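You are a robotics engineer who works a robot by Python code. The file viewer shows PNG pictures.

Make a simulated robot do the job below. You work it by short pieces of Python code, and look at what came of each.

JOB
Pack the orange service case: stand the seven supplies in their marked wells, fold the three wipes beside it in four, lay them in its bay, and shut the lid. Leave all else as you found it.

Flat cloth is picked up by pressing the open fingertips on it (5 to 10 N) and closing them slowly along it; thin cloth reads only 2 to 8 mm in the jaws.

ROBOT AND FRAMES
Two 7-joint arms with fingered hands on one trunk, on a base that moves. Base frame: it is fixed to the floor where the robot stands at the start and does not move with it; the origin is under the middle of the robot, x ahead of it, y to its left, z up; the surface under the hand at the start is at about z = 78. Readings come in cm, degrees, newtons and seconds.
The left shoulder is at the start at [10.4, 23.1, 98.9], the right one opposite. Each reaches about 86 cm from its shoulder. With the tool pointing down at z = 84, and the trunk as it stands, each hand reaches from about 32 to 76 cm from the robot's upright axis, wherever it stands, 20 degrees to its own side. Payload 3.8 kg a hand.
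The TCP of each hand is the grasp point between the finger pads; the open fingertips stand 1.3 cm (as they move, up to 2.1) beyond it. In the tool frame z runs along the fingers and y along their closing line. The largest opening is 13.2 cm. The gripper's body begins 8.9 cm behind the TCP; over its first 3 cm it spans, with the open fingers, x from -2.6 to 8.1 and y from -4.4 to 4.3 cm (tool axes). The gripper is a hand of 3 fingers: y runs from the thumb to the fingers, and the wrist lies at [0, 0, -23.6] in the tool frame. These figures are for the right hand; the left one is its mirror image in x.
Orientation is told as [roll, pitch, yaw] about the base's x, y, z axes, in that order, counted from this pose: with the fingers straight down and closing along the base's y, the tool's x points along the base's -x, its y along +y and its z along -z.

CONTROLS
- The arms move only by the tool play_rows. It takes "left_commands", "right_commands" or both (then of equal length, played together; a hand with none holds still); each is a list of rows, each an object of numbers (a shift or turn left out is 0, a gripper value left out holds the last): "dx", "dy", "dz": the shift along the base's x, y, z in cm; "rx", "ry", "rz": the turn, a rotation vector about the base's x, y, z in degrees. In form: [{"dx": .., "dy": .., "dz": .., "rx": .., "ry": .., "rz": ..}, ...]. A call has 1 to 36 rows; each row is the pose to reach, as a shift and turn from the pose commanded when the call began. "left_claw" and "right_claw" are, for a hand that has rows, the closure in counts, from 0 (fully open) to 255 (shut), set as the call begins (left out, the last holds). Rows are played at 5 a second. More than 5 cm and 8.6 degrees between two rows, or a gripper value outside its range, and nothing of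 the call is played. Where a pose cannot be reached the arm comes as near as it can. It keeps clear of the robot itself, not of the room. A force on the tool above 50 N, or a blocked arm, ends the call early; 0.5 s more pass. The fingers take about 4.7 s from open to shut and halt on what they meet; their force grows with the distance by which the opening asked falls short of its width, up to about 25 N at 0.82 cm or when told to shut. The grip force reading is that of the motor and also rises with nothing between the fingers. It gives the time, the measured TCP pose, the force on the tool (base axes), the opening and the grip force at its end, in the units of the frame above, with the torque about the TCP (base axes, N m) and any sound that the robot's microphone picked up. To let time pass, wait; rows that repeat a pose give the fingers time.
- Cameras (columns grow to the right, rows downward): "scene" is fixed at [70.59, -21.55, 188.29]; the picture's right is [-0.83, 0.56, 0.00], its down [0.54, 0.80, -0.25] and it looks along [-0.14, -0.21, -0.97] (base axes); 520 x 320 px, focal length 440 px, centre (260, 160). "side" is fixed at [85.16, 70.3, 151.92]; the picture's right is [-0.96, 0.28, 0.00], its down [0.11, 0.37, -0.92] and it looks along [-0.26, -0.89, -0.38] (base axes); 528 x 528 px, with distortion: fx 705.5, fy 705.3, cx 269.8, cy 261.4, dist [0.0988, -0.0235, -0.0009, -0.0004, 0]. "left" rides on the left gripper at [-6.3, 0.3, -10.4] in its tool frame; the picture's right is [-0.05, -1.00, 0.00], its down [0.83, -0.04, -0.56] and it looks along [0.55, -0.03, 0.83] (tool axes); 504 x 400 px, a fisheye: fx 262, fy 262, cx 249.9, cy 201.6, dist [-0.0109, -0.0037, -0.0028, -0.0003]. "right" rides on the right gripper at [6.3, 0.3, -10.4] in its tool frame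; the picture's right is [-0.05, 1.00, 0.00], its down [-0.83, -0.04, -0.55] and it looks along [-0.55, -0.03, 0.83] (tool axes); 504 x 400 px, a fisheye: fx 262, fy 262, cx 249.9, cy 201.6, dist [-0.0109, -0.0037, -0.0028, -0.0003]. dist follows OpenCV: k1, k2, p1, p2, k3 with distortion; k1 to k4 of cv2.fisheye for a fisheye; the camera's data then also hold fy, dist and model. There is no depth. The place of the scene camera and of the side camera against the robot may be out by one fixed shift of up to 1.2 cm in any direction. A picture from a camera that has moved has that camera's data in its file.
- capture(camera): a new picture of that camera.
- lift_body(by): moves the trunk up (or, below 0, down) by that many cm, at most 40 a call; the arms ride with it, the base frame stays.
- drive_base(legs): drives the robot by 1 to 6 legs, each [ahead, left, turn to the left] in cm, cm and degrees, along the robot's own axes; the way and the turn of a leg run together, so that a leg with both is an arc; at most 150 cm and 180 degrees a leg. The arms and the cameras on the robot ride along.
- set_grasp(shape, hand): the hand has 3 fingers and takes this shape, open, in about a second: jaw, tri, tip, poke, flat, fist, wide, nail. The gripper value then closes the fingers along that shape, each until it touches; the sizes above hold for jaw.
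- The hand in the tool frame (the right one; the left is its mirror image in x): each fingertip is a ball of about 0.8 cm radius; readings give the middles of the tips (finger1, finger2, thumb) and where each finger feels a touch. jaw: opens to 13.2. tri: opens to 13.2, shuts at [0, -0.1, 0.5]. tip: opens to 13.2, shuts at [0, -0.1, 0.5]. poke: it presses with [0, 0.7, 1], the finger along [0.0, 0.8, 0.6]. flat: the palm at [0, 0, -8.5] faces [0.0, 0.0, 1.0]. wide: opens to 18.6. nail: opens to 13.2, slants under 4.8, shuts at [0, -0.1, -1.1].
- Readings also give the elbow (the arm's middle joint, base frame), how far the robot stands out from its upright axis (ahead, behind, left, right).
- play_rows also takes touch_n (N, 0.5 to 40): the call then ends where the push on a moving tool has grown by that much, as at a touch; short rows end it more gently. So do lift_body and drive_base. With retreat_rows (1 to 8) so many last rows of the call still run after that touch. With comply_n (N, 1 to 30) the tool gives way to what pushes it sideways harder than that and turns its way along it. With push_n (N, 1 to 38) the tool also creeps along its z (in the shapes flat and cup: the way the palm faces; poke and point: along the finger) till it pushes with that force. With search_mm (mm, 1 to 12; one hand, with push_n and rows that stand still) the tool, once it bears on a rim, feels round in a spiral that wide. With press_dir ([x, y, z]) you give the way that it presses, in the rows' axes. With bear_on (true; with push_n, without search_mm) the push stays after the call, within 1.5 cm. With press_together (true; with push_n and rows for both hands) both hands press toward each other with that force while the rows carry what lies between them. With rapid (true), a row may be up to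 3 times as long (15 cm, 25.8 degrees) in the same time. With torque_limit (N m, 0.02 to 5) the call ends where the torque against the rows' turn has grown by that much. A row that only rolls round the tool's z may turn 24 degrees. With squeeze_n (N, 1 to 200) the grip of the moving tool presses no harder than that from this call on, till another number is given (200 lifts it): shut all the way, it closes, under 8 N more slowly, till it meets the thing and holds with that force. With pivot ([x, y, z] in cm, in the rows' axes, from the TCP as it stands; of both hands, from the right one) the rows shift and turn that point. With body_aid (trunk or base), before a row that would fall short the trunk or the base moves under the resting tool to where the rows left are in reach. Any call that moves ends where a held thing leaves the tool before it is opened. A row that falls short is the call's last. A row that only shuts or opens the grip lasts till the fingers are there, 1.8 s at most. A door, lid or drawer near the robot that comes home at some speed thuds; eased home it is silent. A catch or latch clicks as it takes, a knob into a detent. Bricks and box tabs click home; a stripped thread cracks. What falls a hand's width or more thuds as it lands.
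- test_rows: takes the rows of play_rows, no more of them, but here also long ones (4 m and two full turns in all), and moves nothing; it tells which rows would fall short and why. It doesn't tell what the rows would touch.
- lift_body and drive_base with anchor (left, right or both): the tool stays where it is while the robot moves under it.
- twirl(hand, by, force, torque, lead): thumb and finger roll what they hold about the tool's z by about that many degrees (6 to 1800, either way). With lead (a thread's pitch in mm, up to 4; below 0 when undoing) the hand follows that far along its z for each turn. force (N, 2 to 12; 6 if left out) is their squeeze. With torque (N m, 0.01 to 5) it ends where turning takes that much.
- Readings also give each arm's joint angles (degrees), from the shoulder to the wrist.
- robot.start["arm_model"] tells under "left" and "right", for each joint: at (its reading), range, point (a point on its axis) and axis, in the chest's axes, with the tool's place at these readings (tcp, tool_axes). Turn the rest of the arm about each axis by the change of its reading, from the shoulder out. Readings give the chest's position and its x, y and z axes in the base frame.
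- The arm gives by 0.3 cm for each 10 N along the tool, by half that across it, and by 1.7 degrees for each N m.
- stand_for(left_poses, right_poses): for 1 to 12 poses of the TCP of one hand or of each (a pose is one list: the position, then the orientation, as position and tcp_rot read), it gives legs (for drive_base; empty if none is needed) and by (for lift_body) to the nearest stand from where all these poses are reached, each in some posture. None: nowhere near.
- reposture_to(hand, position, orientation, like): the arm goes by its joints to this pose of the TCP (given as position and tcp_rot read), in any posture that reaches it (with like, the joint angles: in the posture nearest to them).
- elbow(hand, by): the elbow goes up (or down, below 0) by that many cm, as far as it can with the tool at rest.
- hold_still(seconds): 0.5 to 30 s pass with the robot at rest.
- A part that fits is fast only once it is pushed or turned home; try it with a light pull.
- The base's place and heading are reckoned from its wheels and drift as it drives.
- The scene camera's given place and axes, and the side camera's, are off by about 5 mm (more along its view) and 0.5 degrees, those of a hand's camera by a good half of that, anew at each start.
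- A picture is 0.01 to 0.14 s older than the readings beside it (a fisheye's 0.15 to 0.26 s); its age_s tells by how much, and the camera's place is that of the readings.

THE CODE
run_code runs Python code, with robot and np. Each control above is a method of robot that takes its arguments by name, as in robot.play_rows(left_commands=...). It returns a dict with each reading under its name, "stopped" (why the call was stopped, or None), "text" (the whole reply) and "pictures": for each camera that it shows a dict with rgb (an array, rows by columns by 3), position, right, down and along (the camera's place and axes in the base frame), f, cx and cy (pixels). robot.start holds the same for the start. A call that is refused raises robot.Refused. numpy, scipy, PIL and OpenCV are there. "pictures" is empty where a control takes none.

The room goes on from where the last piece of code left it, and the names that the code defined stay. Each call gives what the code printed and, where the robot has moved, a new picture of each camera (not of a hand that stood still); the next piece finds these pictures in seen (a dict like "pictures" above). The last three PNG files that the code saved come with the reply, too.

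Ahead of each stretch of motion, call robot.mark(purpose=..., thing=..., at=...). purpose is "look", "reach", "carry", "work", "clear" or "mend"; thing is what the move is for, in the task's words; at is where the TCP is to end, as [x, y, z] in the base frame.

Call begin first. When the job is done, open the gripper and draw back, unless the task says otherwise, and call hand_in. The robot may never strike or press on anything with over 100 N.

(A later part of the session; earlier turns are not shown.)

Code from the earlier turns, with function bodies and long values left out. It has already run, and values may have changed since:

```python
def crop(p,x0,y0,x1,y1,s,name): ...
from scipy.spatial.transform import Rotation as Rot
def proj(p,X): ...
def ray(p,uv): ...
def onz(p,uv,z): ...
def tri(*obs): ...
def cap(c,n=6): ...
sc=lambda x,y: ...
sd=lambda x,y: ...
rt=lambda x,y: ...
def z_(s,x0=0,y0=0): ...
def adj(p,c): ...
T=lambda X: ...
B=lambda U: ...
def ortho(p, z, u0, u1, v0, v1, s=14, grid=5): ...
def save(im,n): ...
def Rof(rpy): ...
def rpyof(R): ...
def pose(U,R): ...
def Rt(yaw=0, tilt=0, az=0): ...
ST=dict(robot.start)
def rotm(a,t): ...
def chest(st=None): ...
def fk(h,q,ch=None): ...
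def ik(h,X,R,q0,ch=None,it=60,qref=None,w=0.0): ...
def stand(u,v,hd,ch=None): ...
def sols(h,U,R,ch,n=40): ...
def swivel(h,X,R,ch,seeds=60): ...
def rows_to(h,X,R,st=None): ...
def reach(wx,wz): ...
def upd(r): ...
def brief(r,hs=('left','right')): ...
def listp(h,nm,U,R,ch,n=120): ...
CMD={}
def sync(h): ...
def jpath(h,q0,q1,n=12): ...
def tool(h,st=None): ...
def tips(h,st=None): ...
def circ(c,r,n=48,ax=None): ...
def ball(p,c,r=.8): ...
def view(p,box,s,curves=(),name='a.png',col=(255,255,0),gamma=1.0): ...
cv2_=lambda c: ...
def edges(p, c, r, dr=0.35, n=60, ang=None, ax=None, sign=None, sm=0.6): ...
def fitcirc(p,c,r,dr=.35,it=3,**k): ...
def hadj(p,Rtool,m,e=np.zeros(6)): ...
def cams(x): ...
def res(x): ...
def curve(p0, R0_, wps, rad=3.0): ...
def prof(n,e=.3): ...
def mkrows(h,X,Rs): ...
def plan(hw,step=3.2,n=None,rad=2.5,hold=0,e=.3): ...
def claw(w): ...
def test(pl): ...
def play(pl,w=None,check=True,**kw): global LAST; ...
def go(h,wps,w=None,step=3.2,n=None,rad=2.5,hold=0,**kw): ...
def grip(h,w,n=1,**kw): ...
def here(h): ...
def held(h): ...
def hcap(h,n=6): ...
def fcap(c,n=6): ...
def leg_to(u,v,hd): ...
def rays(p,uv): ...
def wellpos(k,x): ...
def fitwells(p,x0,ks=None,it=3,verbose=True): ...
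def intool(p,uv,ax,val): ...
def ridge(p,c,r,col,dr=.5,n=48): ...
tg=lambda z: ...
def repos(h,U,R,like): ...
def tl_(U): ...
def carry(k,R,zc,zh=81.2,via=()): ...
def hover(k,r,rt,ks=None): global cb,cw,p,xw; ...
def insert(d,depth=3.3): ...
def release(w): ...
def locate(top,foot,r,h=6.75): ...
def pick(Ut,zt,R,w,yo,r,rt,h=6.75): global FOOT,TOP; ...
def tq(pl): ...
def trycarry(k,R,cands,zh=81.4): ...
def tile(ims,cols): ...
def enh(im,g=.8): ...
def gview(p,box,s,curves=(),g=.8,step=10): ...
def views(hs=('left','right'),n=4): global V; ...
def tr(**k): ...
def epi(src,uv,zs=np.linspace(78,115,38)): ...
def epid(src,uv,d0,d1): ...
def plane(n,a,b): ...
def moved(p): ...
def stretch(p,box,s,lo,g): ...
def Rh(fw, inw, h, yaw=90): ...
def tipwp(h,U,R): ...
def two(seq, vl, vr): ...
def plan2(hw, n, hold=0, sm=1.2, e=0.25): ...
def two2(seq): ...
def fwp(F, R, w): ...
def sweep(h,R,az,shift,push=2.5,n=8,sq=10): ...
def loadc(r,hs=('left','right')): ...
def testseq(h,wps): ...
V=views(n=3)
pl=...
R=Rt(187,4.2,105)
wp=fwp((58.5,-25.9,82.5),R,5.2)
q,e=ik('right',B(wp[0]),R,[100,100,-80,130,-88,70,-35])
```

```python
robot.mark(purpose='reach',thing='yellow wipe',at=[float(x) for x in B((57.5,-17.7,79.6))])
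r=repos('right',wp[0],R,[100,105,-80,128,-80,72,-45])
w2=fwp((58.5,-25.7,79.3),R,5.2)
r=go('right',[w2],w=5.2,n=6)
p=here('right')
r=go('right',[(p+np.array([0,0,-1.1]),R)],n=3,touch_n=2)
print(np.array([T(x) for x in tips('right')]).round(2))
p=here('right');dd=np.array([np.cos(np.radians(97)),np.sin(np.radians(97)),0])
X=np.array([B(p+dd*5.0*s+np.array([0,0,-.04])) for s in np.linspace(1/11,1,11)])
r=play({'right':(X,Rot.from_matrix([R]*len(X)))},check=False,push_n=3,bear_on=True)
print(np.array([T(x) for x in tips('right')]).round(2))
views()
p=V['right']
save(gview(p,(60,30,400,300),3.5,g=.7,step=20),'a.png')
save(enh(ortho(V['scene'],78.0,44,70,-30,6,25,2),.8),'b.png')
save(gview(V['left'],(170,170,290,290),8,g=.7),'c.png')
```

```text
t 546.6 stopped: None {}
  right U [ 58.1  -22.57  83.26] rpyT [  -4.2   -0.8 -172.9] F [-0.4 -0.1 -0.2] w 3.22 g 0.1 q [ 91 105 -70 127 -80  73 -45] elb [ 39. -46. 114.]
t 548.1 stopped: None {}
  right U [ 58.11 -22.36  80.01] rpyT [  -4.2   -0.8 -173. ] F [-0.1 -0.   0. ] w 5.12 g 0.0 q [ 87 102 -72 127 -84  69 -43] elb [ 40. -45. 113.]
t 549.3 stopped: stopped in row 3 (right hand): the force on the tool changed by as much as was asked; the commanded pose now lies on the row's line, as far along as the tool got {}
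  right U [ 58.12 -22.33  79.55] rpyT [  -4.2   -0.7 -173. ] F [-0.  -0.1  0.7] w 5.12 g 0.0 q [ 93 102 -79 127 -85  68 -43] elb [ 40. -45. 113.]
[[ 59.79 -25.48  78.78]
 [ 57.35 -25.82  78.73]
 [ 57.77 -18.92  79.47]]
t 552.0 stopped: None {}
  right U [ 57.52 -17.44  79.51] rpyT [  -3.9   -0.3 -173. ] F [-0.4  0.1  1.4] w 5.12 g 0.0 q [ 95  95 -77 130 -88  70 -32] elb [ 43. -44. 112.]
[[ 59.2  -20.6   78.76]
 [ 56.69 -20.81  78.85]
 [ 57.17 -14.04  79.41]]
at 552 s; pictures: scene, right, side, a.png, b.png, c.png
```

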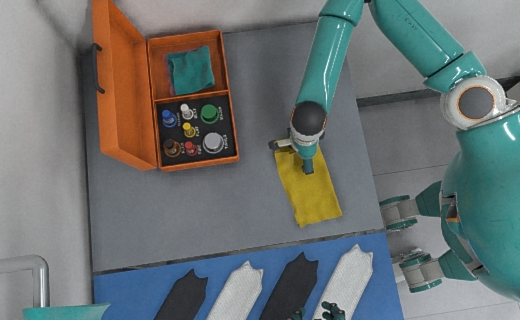

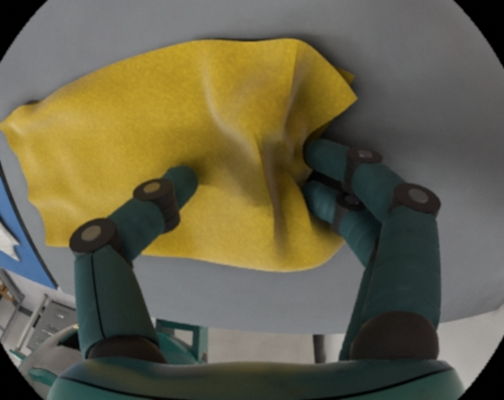

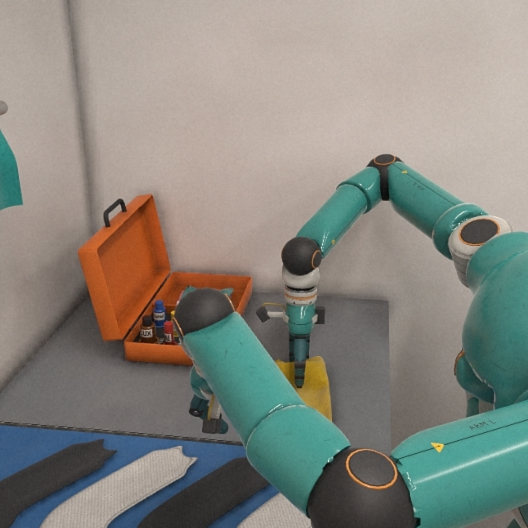

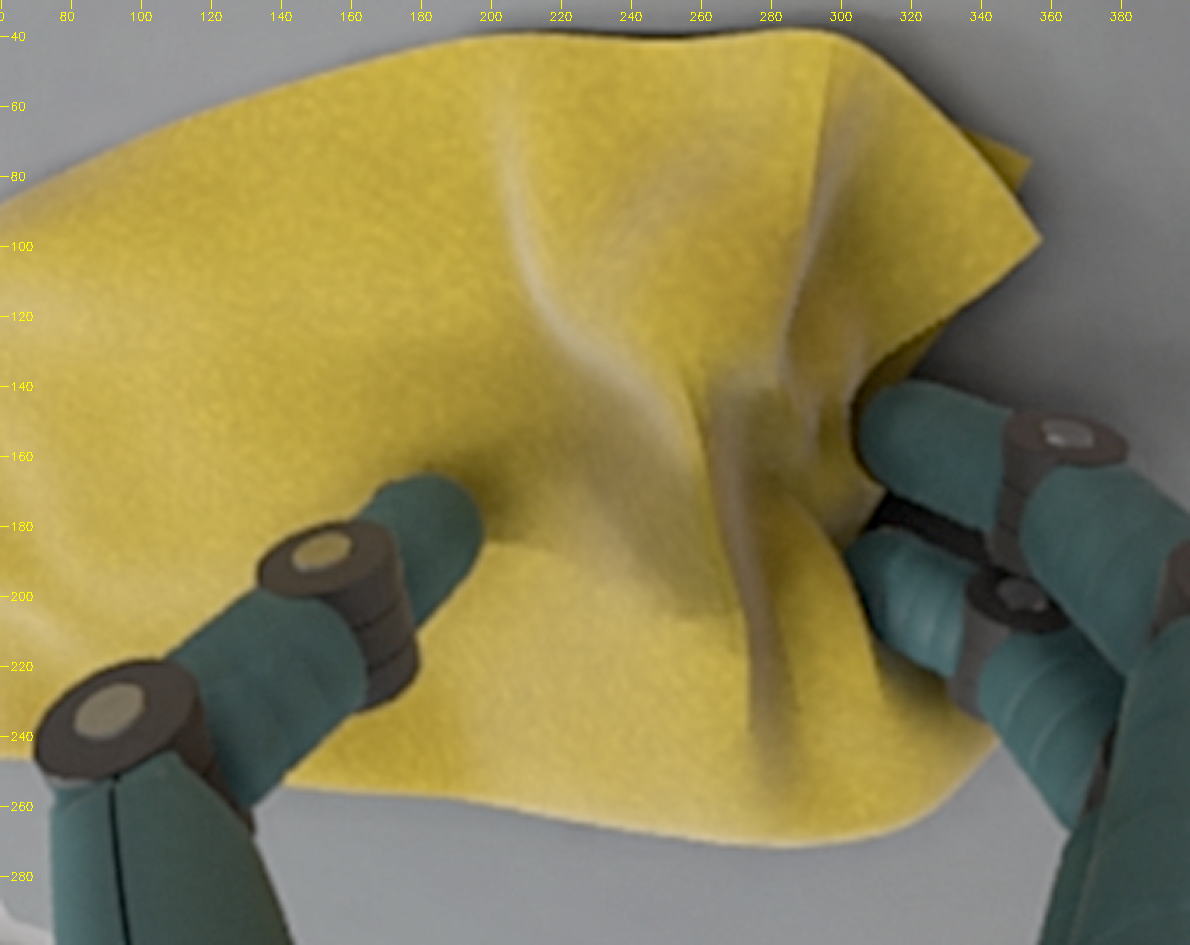

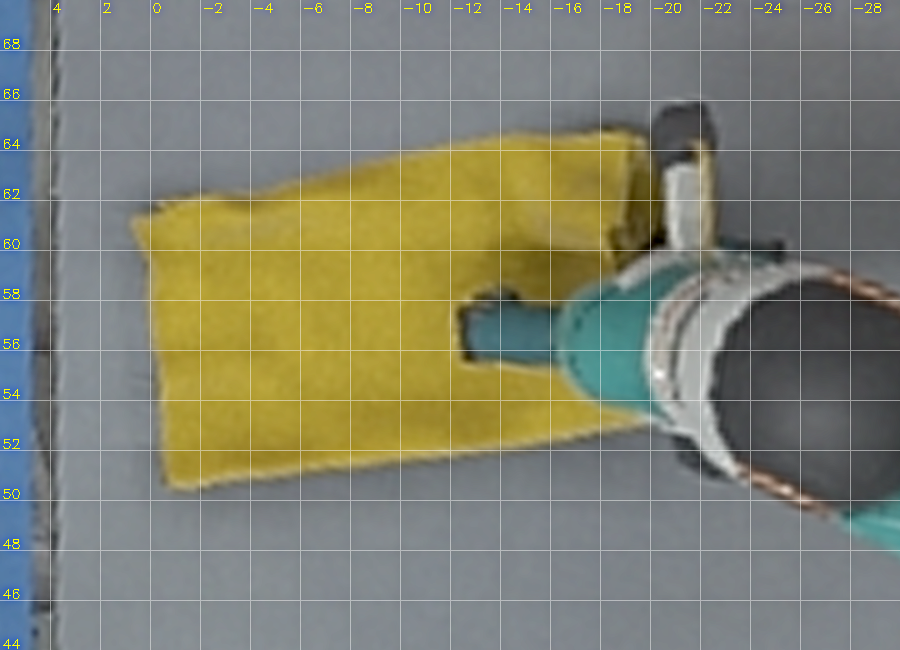

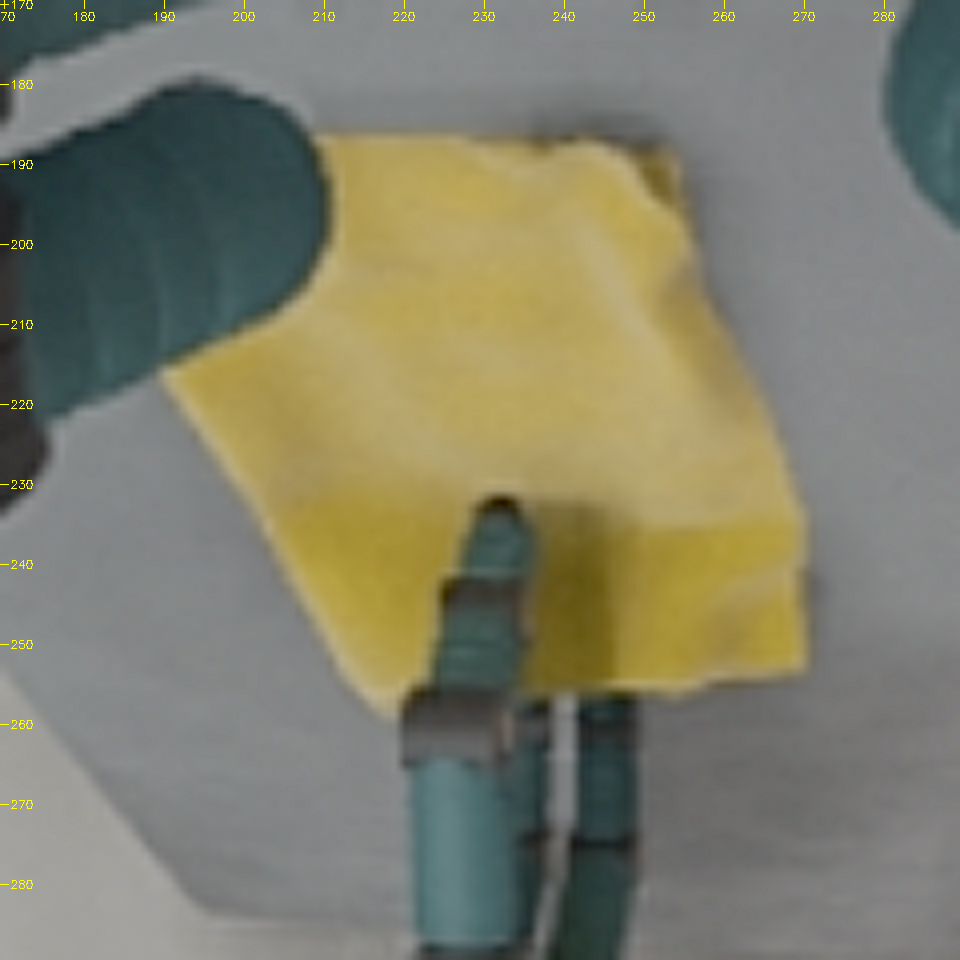

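```python
p=here('right')
ss=np.r_[np.linspace(1/10,1,10),1,1,1]
X=np.array([B(p-dd*1.7*s+np.array([0,0,-.04])) for s in ss])
r=play({'right':(X,Rot.from_matrix([R]*len(X)))},{'right':0},check=False,push_n=2.5,squeeze_n=12)
tp=np.array([T(x) for x in tips('right')]);print(tp.round(2),np.linalg.norm(tp[:2]-tp[2],axis=1)-1.6)
views()
p=V['right']
save(gview(p,(100,30,400,300),3.5,g=.7,step=20),'a.png')
save(gview(V['left'],(170,170,290,290),8,g=.7),'c.png')
```

```text
t 555.0 stopped: None {}
  right U [ 57.72 -19.12  79.48] rpyT [  -4.4   -0.7 -173. ] F [-0.4  0.1  0.3] w 0.0 g 12.0 q [ 93  98 -77 129 -86  69 -36] elb [ 42. -44. 112.]
[[ 58.97 -19.69  78.8 ]
 [ 56.64 -20.    78.82]
 [ 57.61 -18.23  79.05]] [0.41 0.43]
at 555 s; pictures: scene, right, side, a.png, c.png
```

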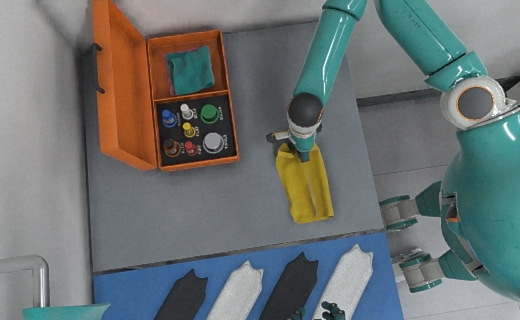

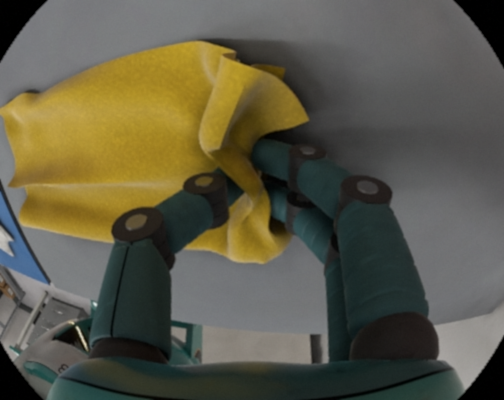

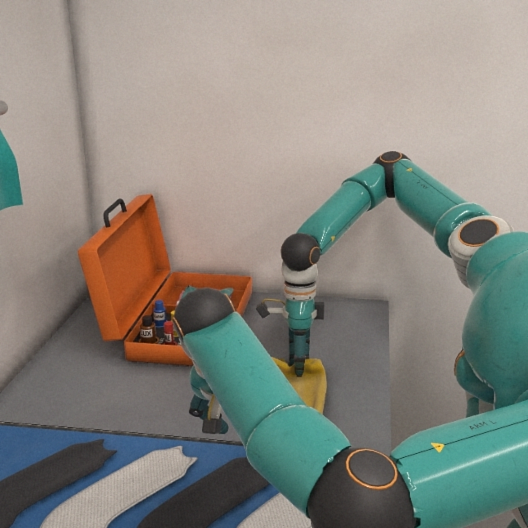

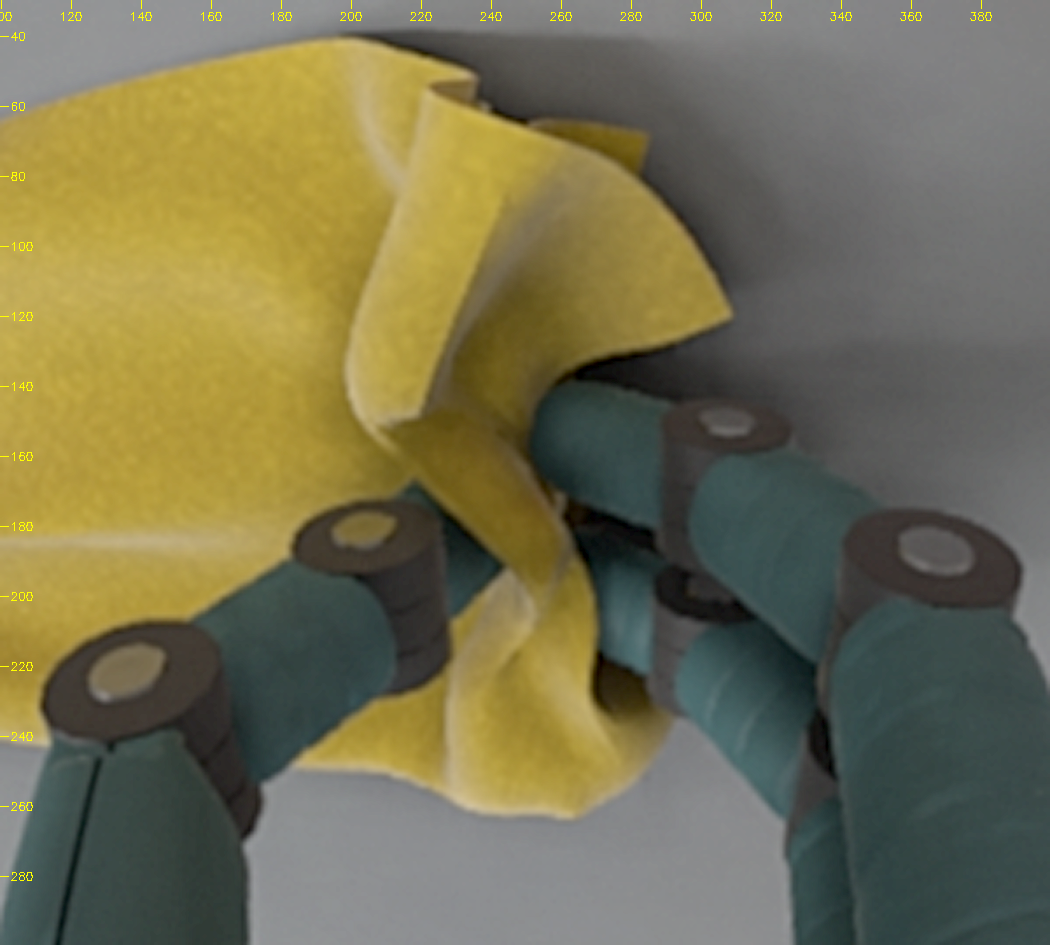

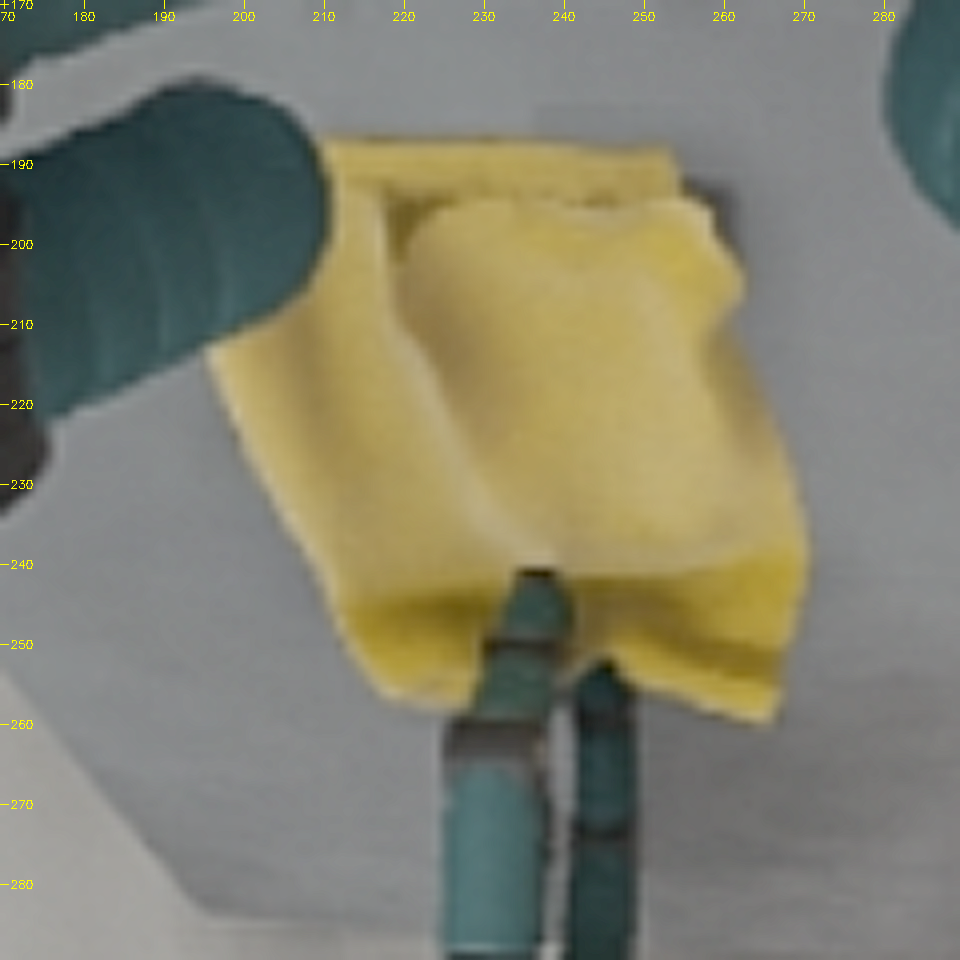

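```python
Y=187;AZ=-83
wps=[((57.7,-18.8,82),Rt(Y,0,AZ)),((57.5,-16.3,84.3),Rt(Y,6,AZ)),((57.2,-12.5,84.6),Rt(Y,15,AZ)),((56.8,-9.2,83),Rt(Y,24,AZ)),((56.7,-8.0,81.6),Rt(Y,28,AZ))]
robot.mark(purpose='work',thing='yellow wipe',at=[float(x) for x in B(wps[-1][0])])
r=go('right',wps,n=16,rad=1.5)
tp=np.array([T(x) for x in tips('right')]);print(tp.round(2),np.linalg.norm(tp[:2]-tp[2],axis=1)-1.6)
views()
p=V['right']
save(gview(p,(60,20,400,320),3,g=.7,step=20),'a.png')
save(enh(ortho(p,78.5,47,67,-18,4,40,1),.8),'b.png')
save(tile([gview(V['left'],(180,160,290,280),6,g=.7),enh(ortho(V['scene'],78.3,46,68,-20,6,30,2),.8)],2),'c.png')
```

```text
t 558.8 stopped: None {}
  right U [56.72 -7.96 81.66] rpyT [  27.9    0.1 -172.9] F [ 0.4  0.1 -0.7] w 0.0 g 11.9 q [117  55 -92 123 -90 101   3] elb [ 58. -25. 111.]
[[58.01 -8.77 81.48]
 [55.7  -9.17 81.52]
 [56.66 -7.43 80.82]] [0.41 0.51]
at 559 s; pictures: scene, right, side, a.png, b.png, c.png
```

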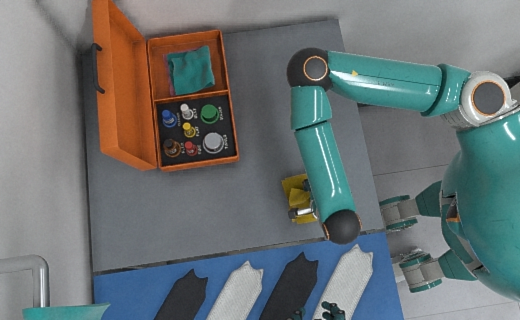

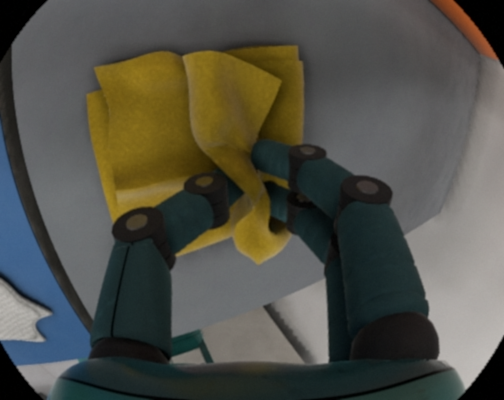

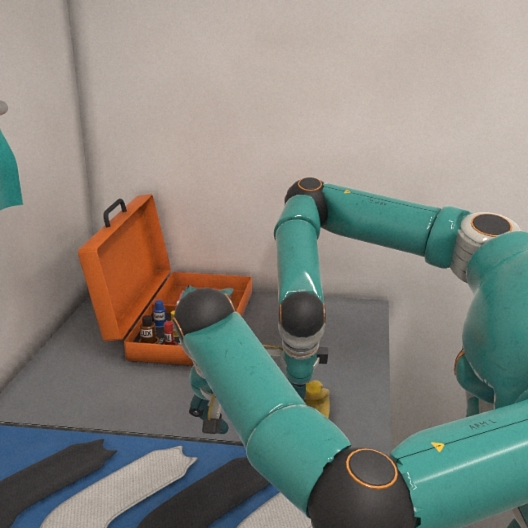

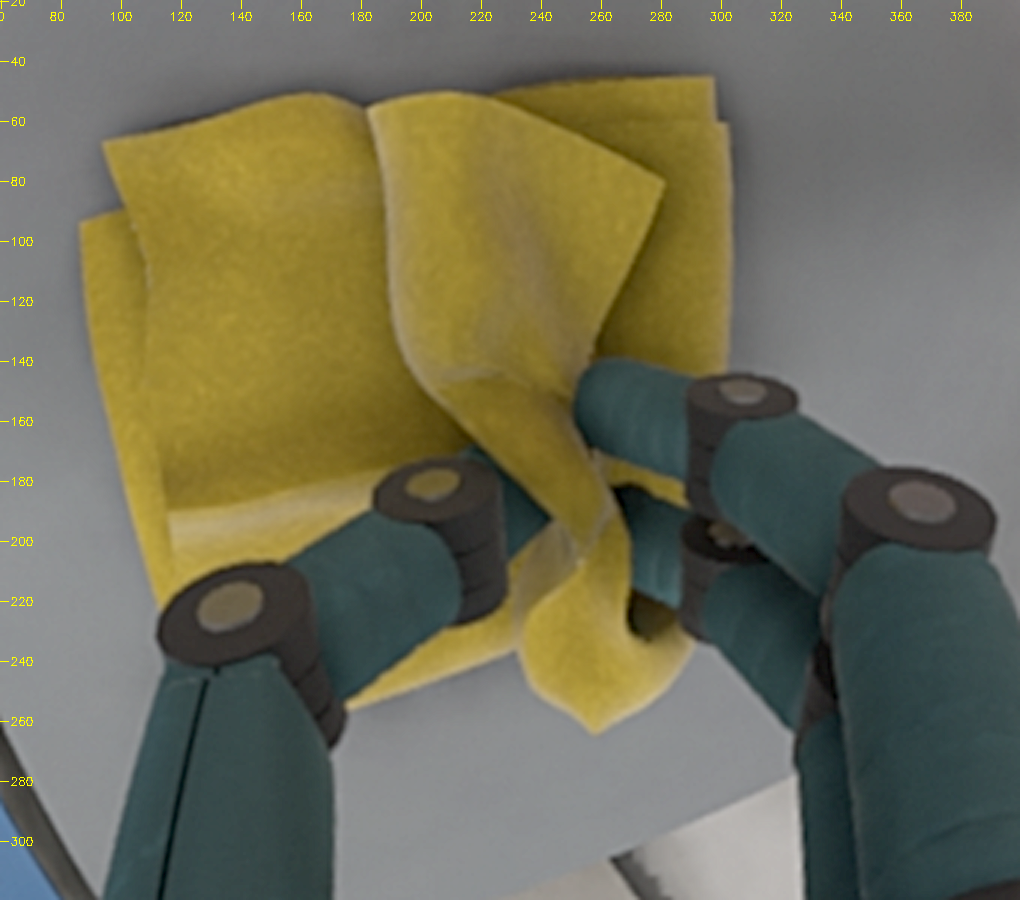

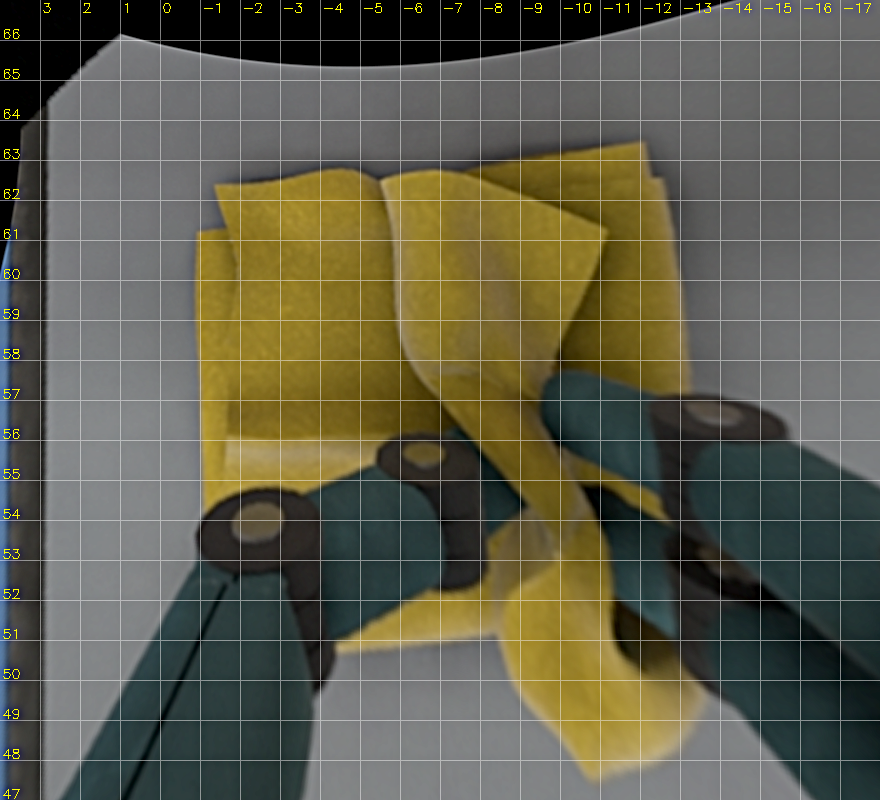

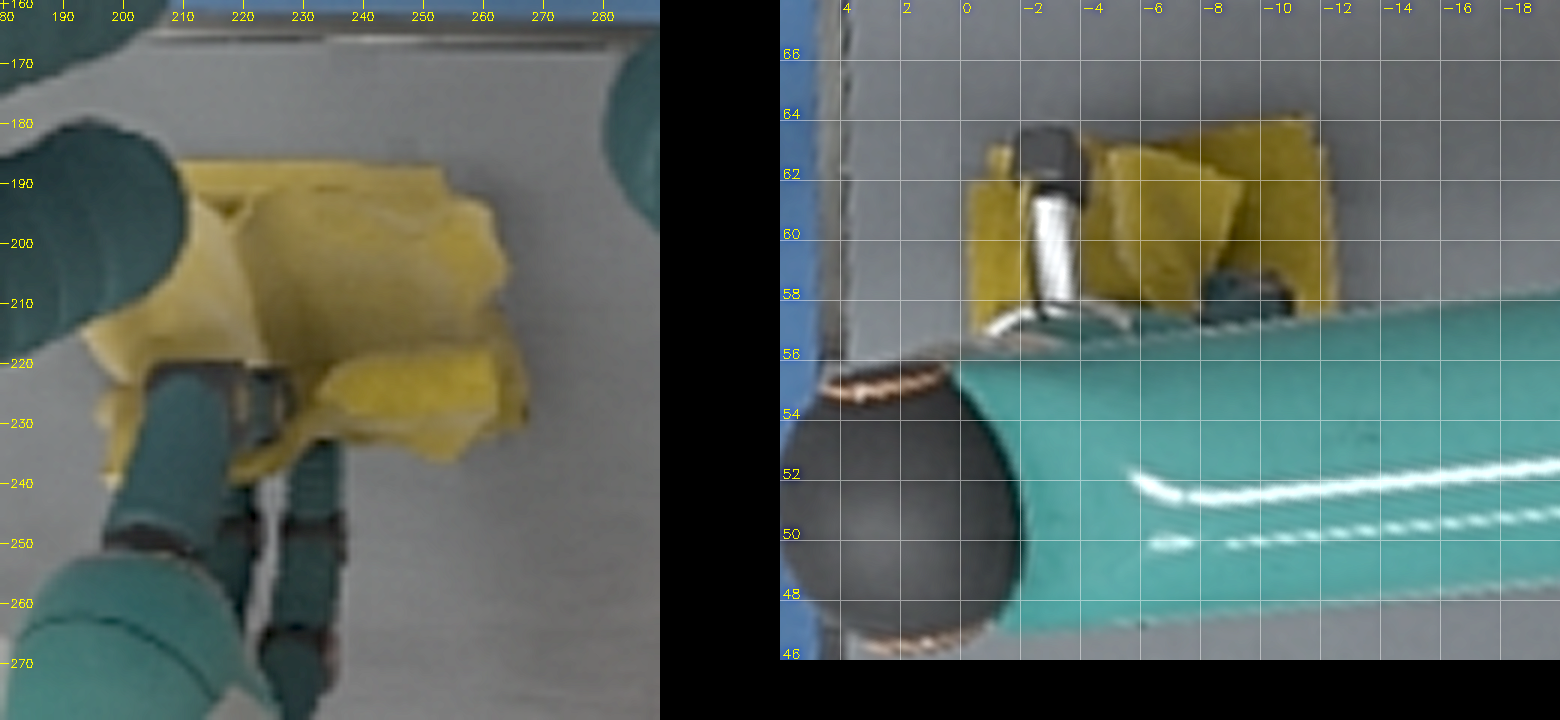

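```python
r=go('right',[((56.75,-8.2,81.2),Rt(Y,18,AZ)),((56.85,-8.7,80.75),Rt(Y,4,AZ))],w=5.0,n=9,squeeze_n=200)
print(np.array([T(x) for x in tips('right')]).round(2))
views()
p=V['right']
save(gview(p,(60,20,400,320),3,g=.7,step=20),'a.png')
save(enh(ortho(p,78.5,47,67,-18,4,40,1),.8),'b.png')
save(tile([gview(V['left'],(180,160,290,280),6,g=.7),enh(ortho(V['scene'],78.3,46,68,-20,6,30,2),.8)],2),'c.png')
```

```text
t 561.0 stopped: None {}
  right U [56.82 -8.73 80.8 ] rpyT [   4.2    0.1 -173. ] F [-0.4  0.   0.3] w 4.92 g 0.0 q [109  75 -85 130 -91  81  -9] elb [ 52. -36. 111.]
[[ 58.47 -11.83  80.43]
 [ 56.06 -12.22  80.51]
 [ 56.44  -5.45  80.16]]
at 561 s; pictures: scene, right, side, a.png, b.png, c.png
```

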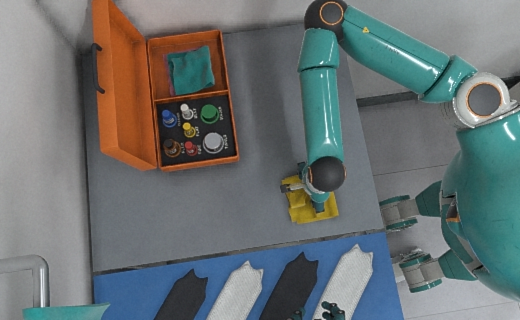

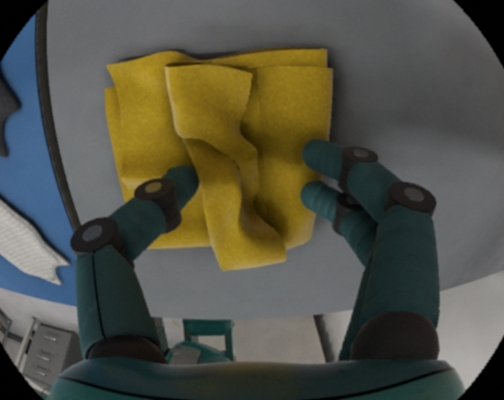

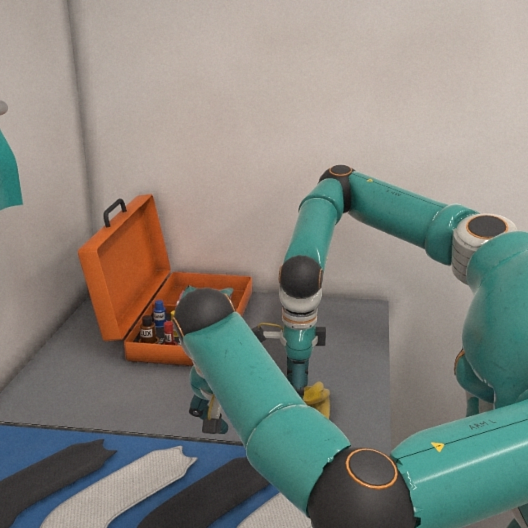

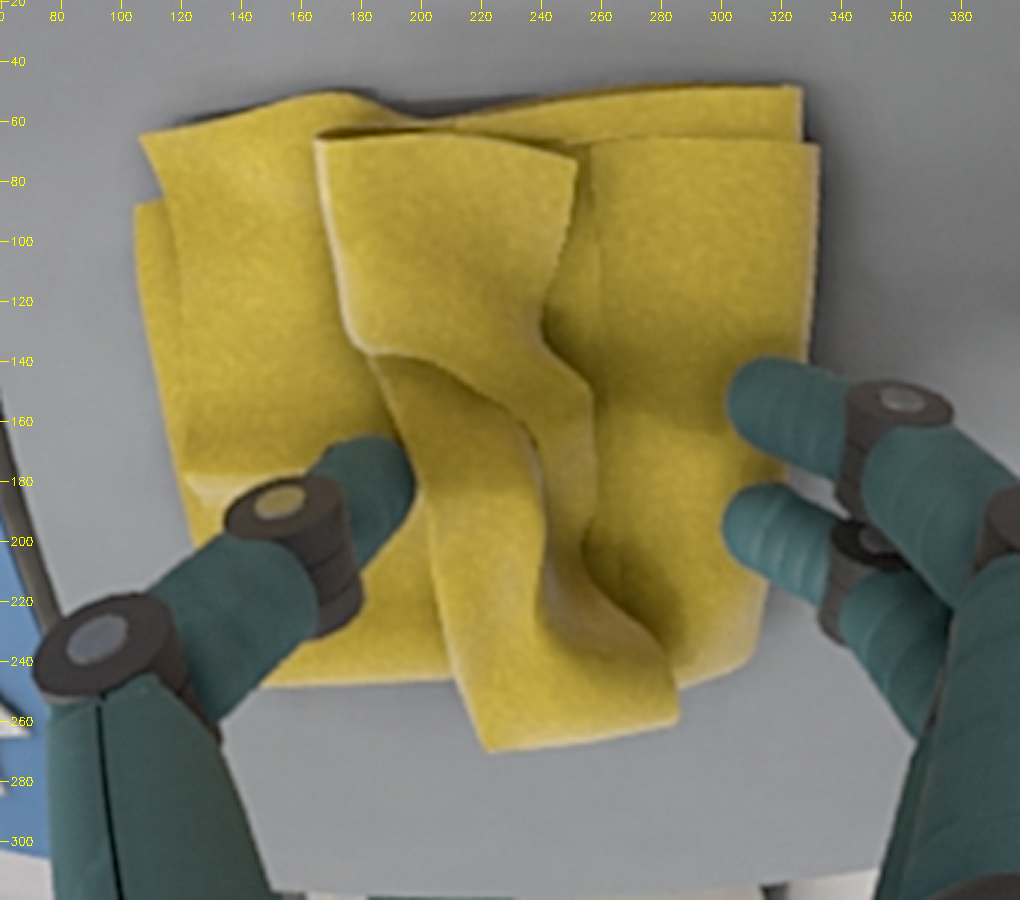

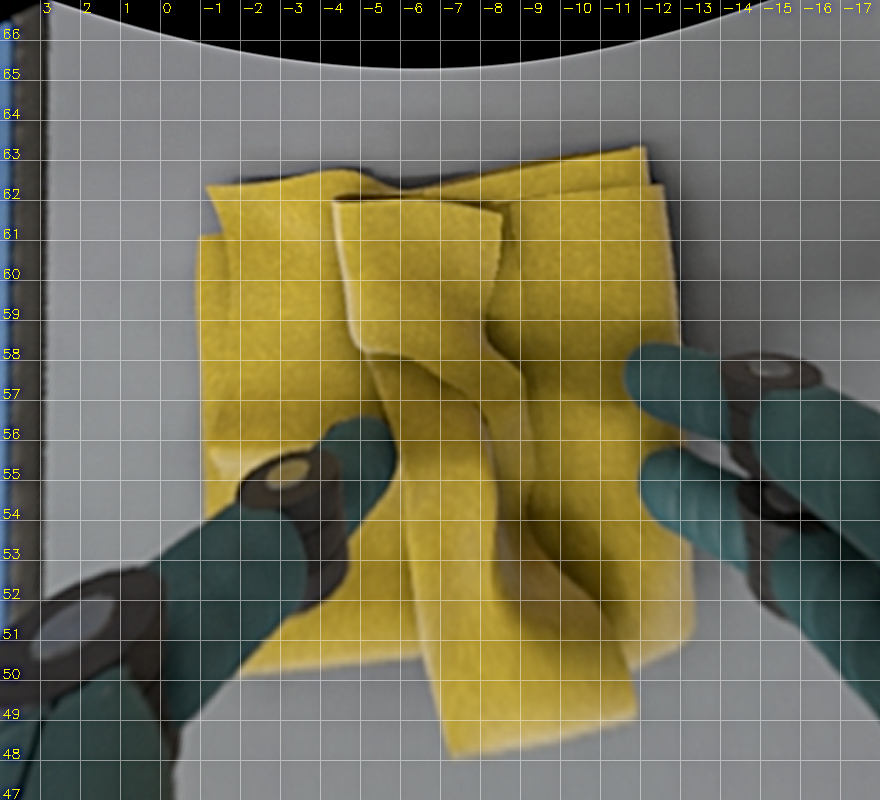

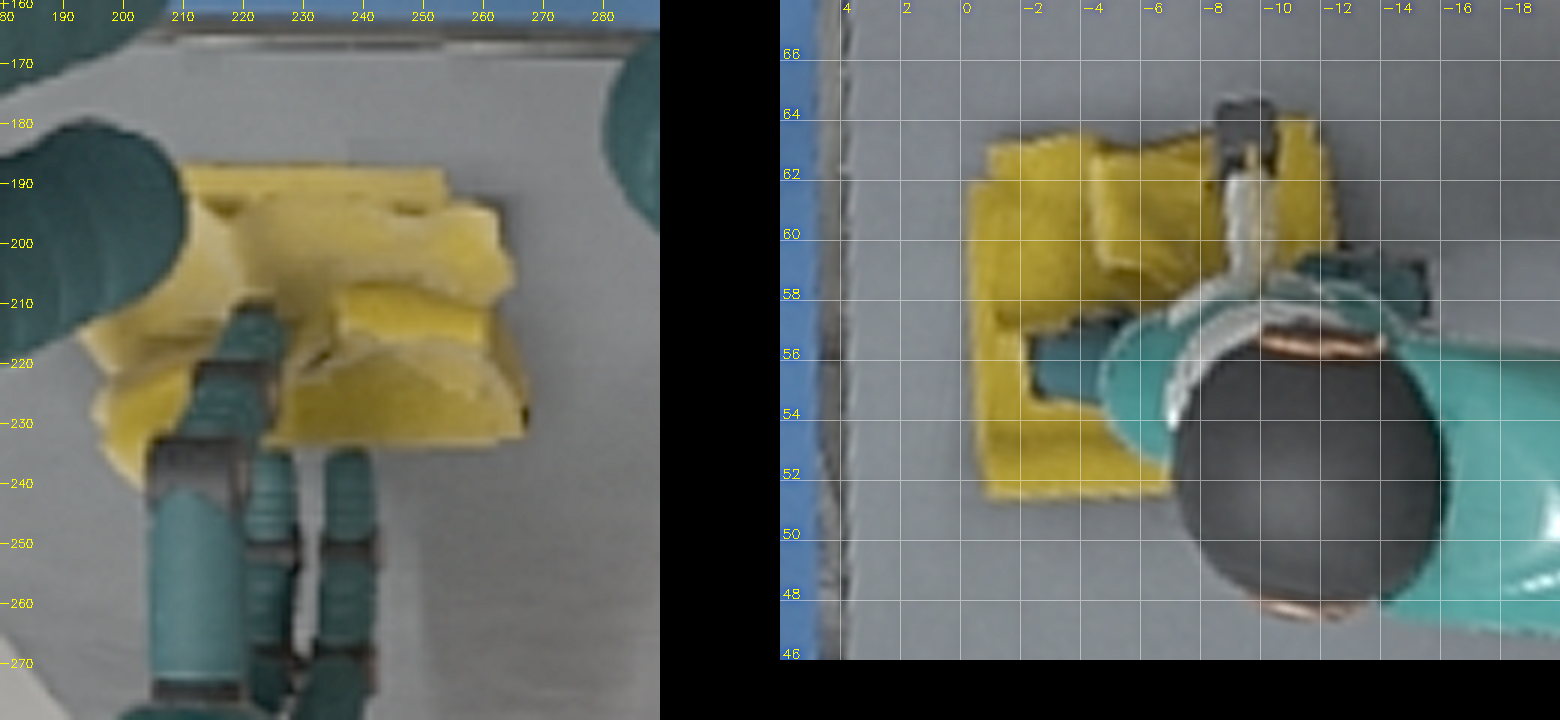

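```python
w=4.95
def FP(s,z): return (57.25-0.122*s,-12.0+0.993*s,z)
wps=[fwp(FP(.6,80.0),Rt(Y,10,97),w),fwp(FP(3.5,80.0),Rt(Y,12,97),w),fwp(FP(7.5,80.7),Rt(Y,10,97),w),fwp(FP(11.5,80.5),Rt(Y,8,97),w),fwp(FP(11.8,83.2),Rt(Y,6,97),w)]
robot.mark(purpose='work',thing='yellow wipe',at=[float(x) for x in B(wps[-1][0])])
r=go('right',wps,n=15,rad=1)
views()
p=V['right']
save(gview(p,(160,20,500,320),3,g=.7,step=20),'a.png')
save(enh(ortho(p,78.5,47,67,-18,4,40,1),.8),'b.png')
save(tile([gview(V['left'],(180,160,290,280),6,g=.7),enh(ortho(V['scene'],78.3,46,68,-20,6,30,2),.8)],2),'c.png')
```

```text
t 564.4 stopped: None {}
  right U [55.39  2.88 84.06] rpyT [  -6.1   -0.3 -173. ] F [-0.2 -0.4  0.1] w 4.93 g 0.1 q [116  62 -81 126 -85  76  -1] elb [ 56. -29. 112.]
at 564 s; pictures: scene, right, side, a.png, b.png, c.png
```

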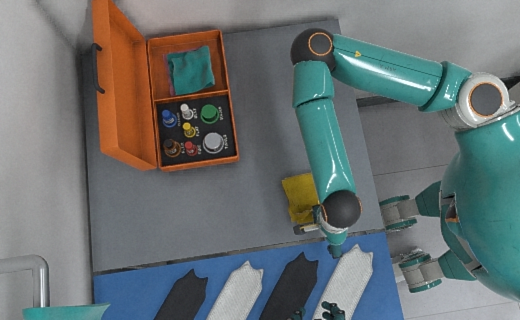

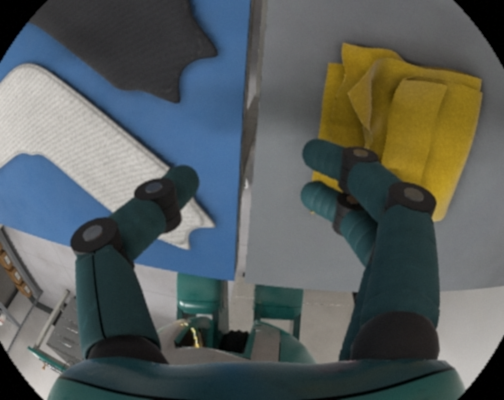

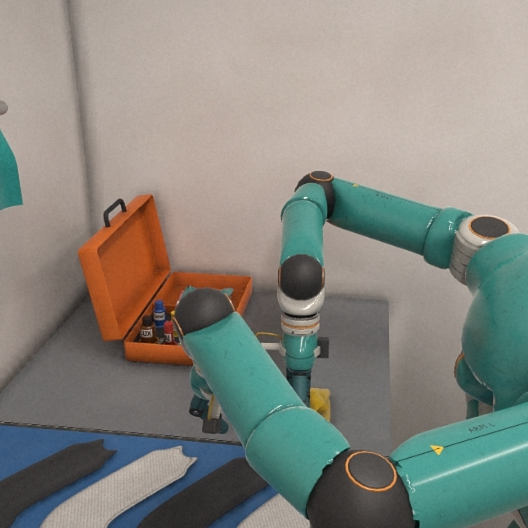

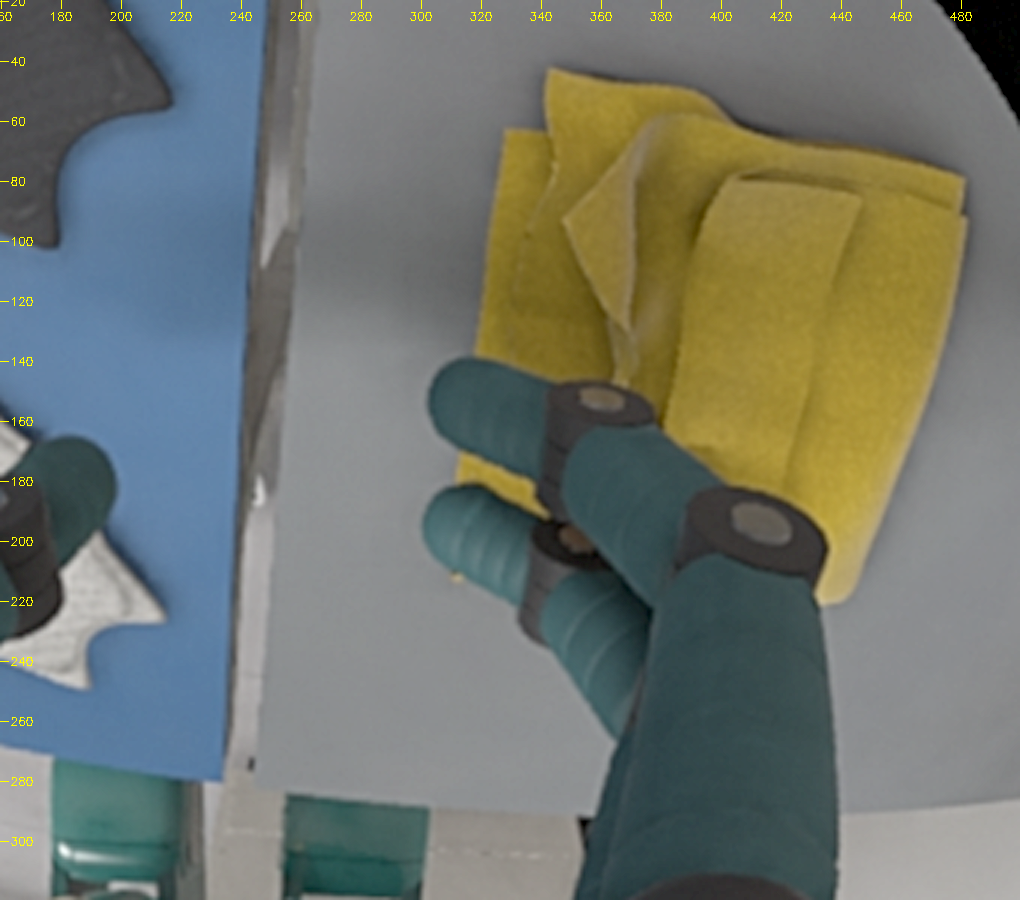

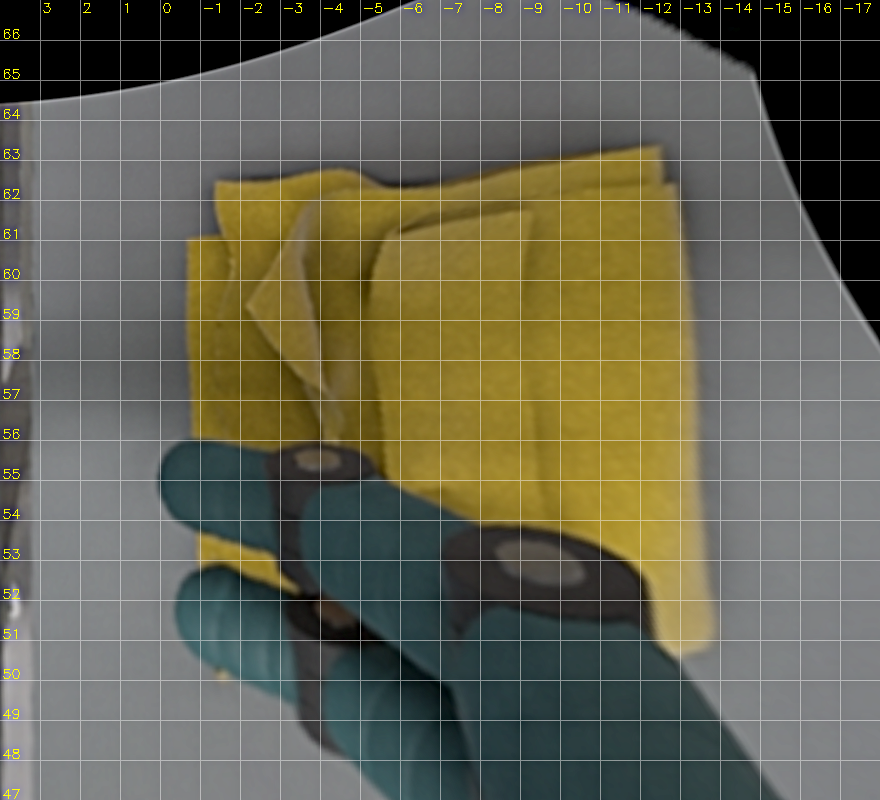

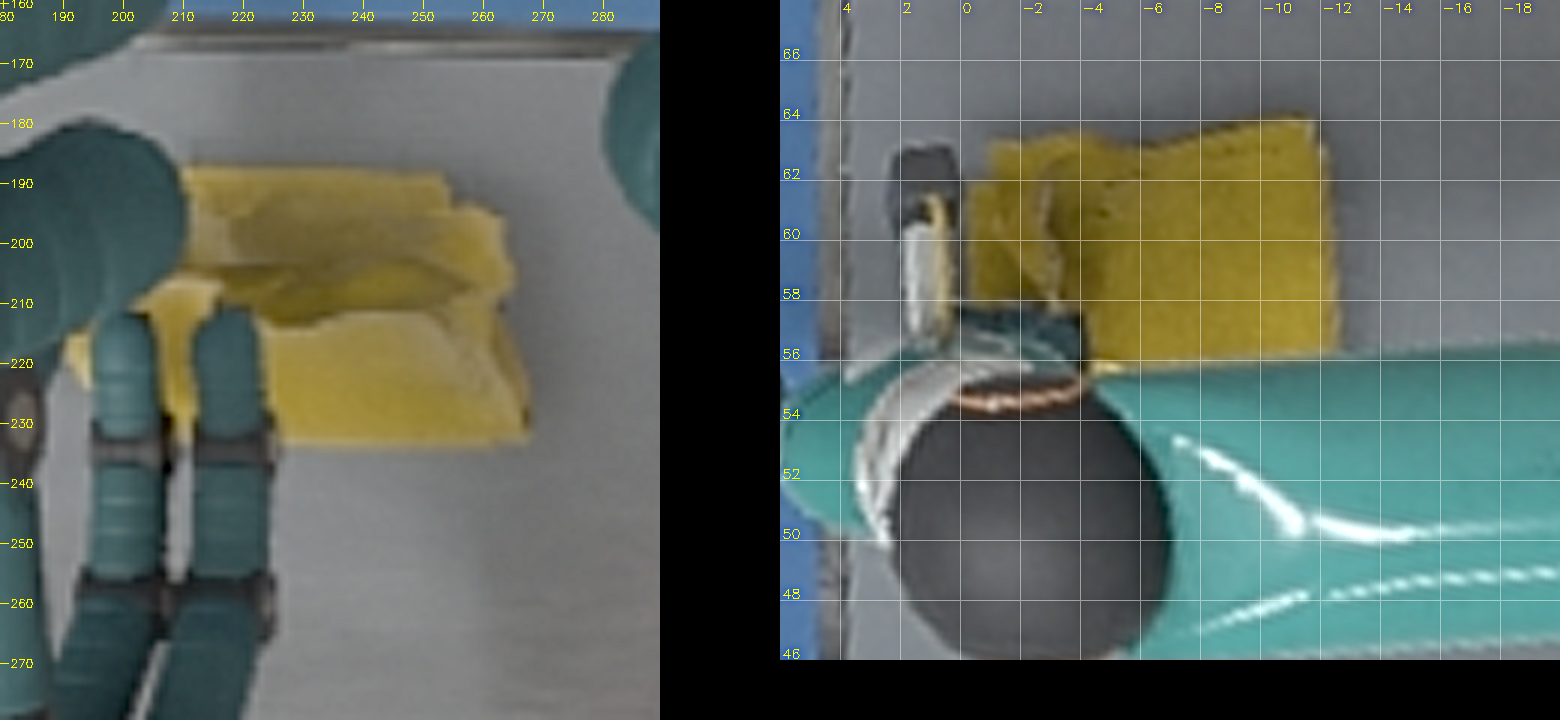

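```python
R=Rt(Y,2.6,107)
wp=fwp((57.5,-14.5,82.3),R,3.0);print(wp[0])
robot.mark(purpose='reach',thing='yellow wipe',at=[float(x) for x in B((57.1,-10.5,79.5))])
r=go('right',[((56.2,-4,84.3),Rt(Y,4,100)),wp],w=3.0,n=9)
print(np.array([T(x) for x in tips('right')]).round(2))
views()
p=V['right']
save(gview(p,(60,20,400,320),3,g=.7,step=20),'a.png')
save(enh(ortho(p,78.6,47,67,-18,4,40,1),.8),'b.png')
save(tile([gview(V['left'],(180,160,290,280),6,g=.7),enh(ortho(V['scene'],78.3,46,68,-20,6,30,2),.8)],2),'c.png')
```

```text
[ 57.23 -12.24  82.9 ]
t 566.6 stopped: None {}
  right U [ 57.24 -12.22  82.94] rpyT [  -2.8   -0.7 -173.1] F [-0.3 -0.5  0. ] w 2.92 g 0.1 q [108  88 -82 131 -85  76 -22] elb [ 47. -41. 113.]
[[ 58.68 -14.33  82.25]
 [ 56.29 -14.49  82.31]
 [ 56.97  -9.76  82.7 ]]
at 567 s; pictures: scene, right, side, a.png, b.png, c.png
```

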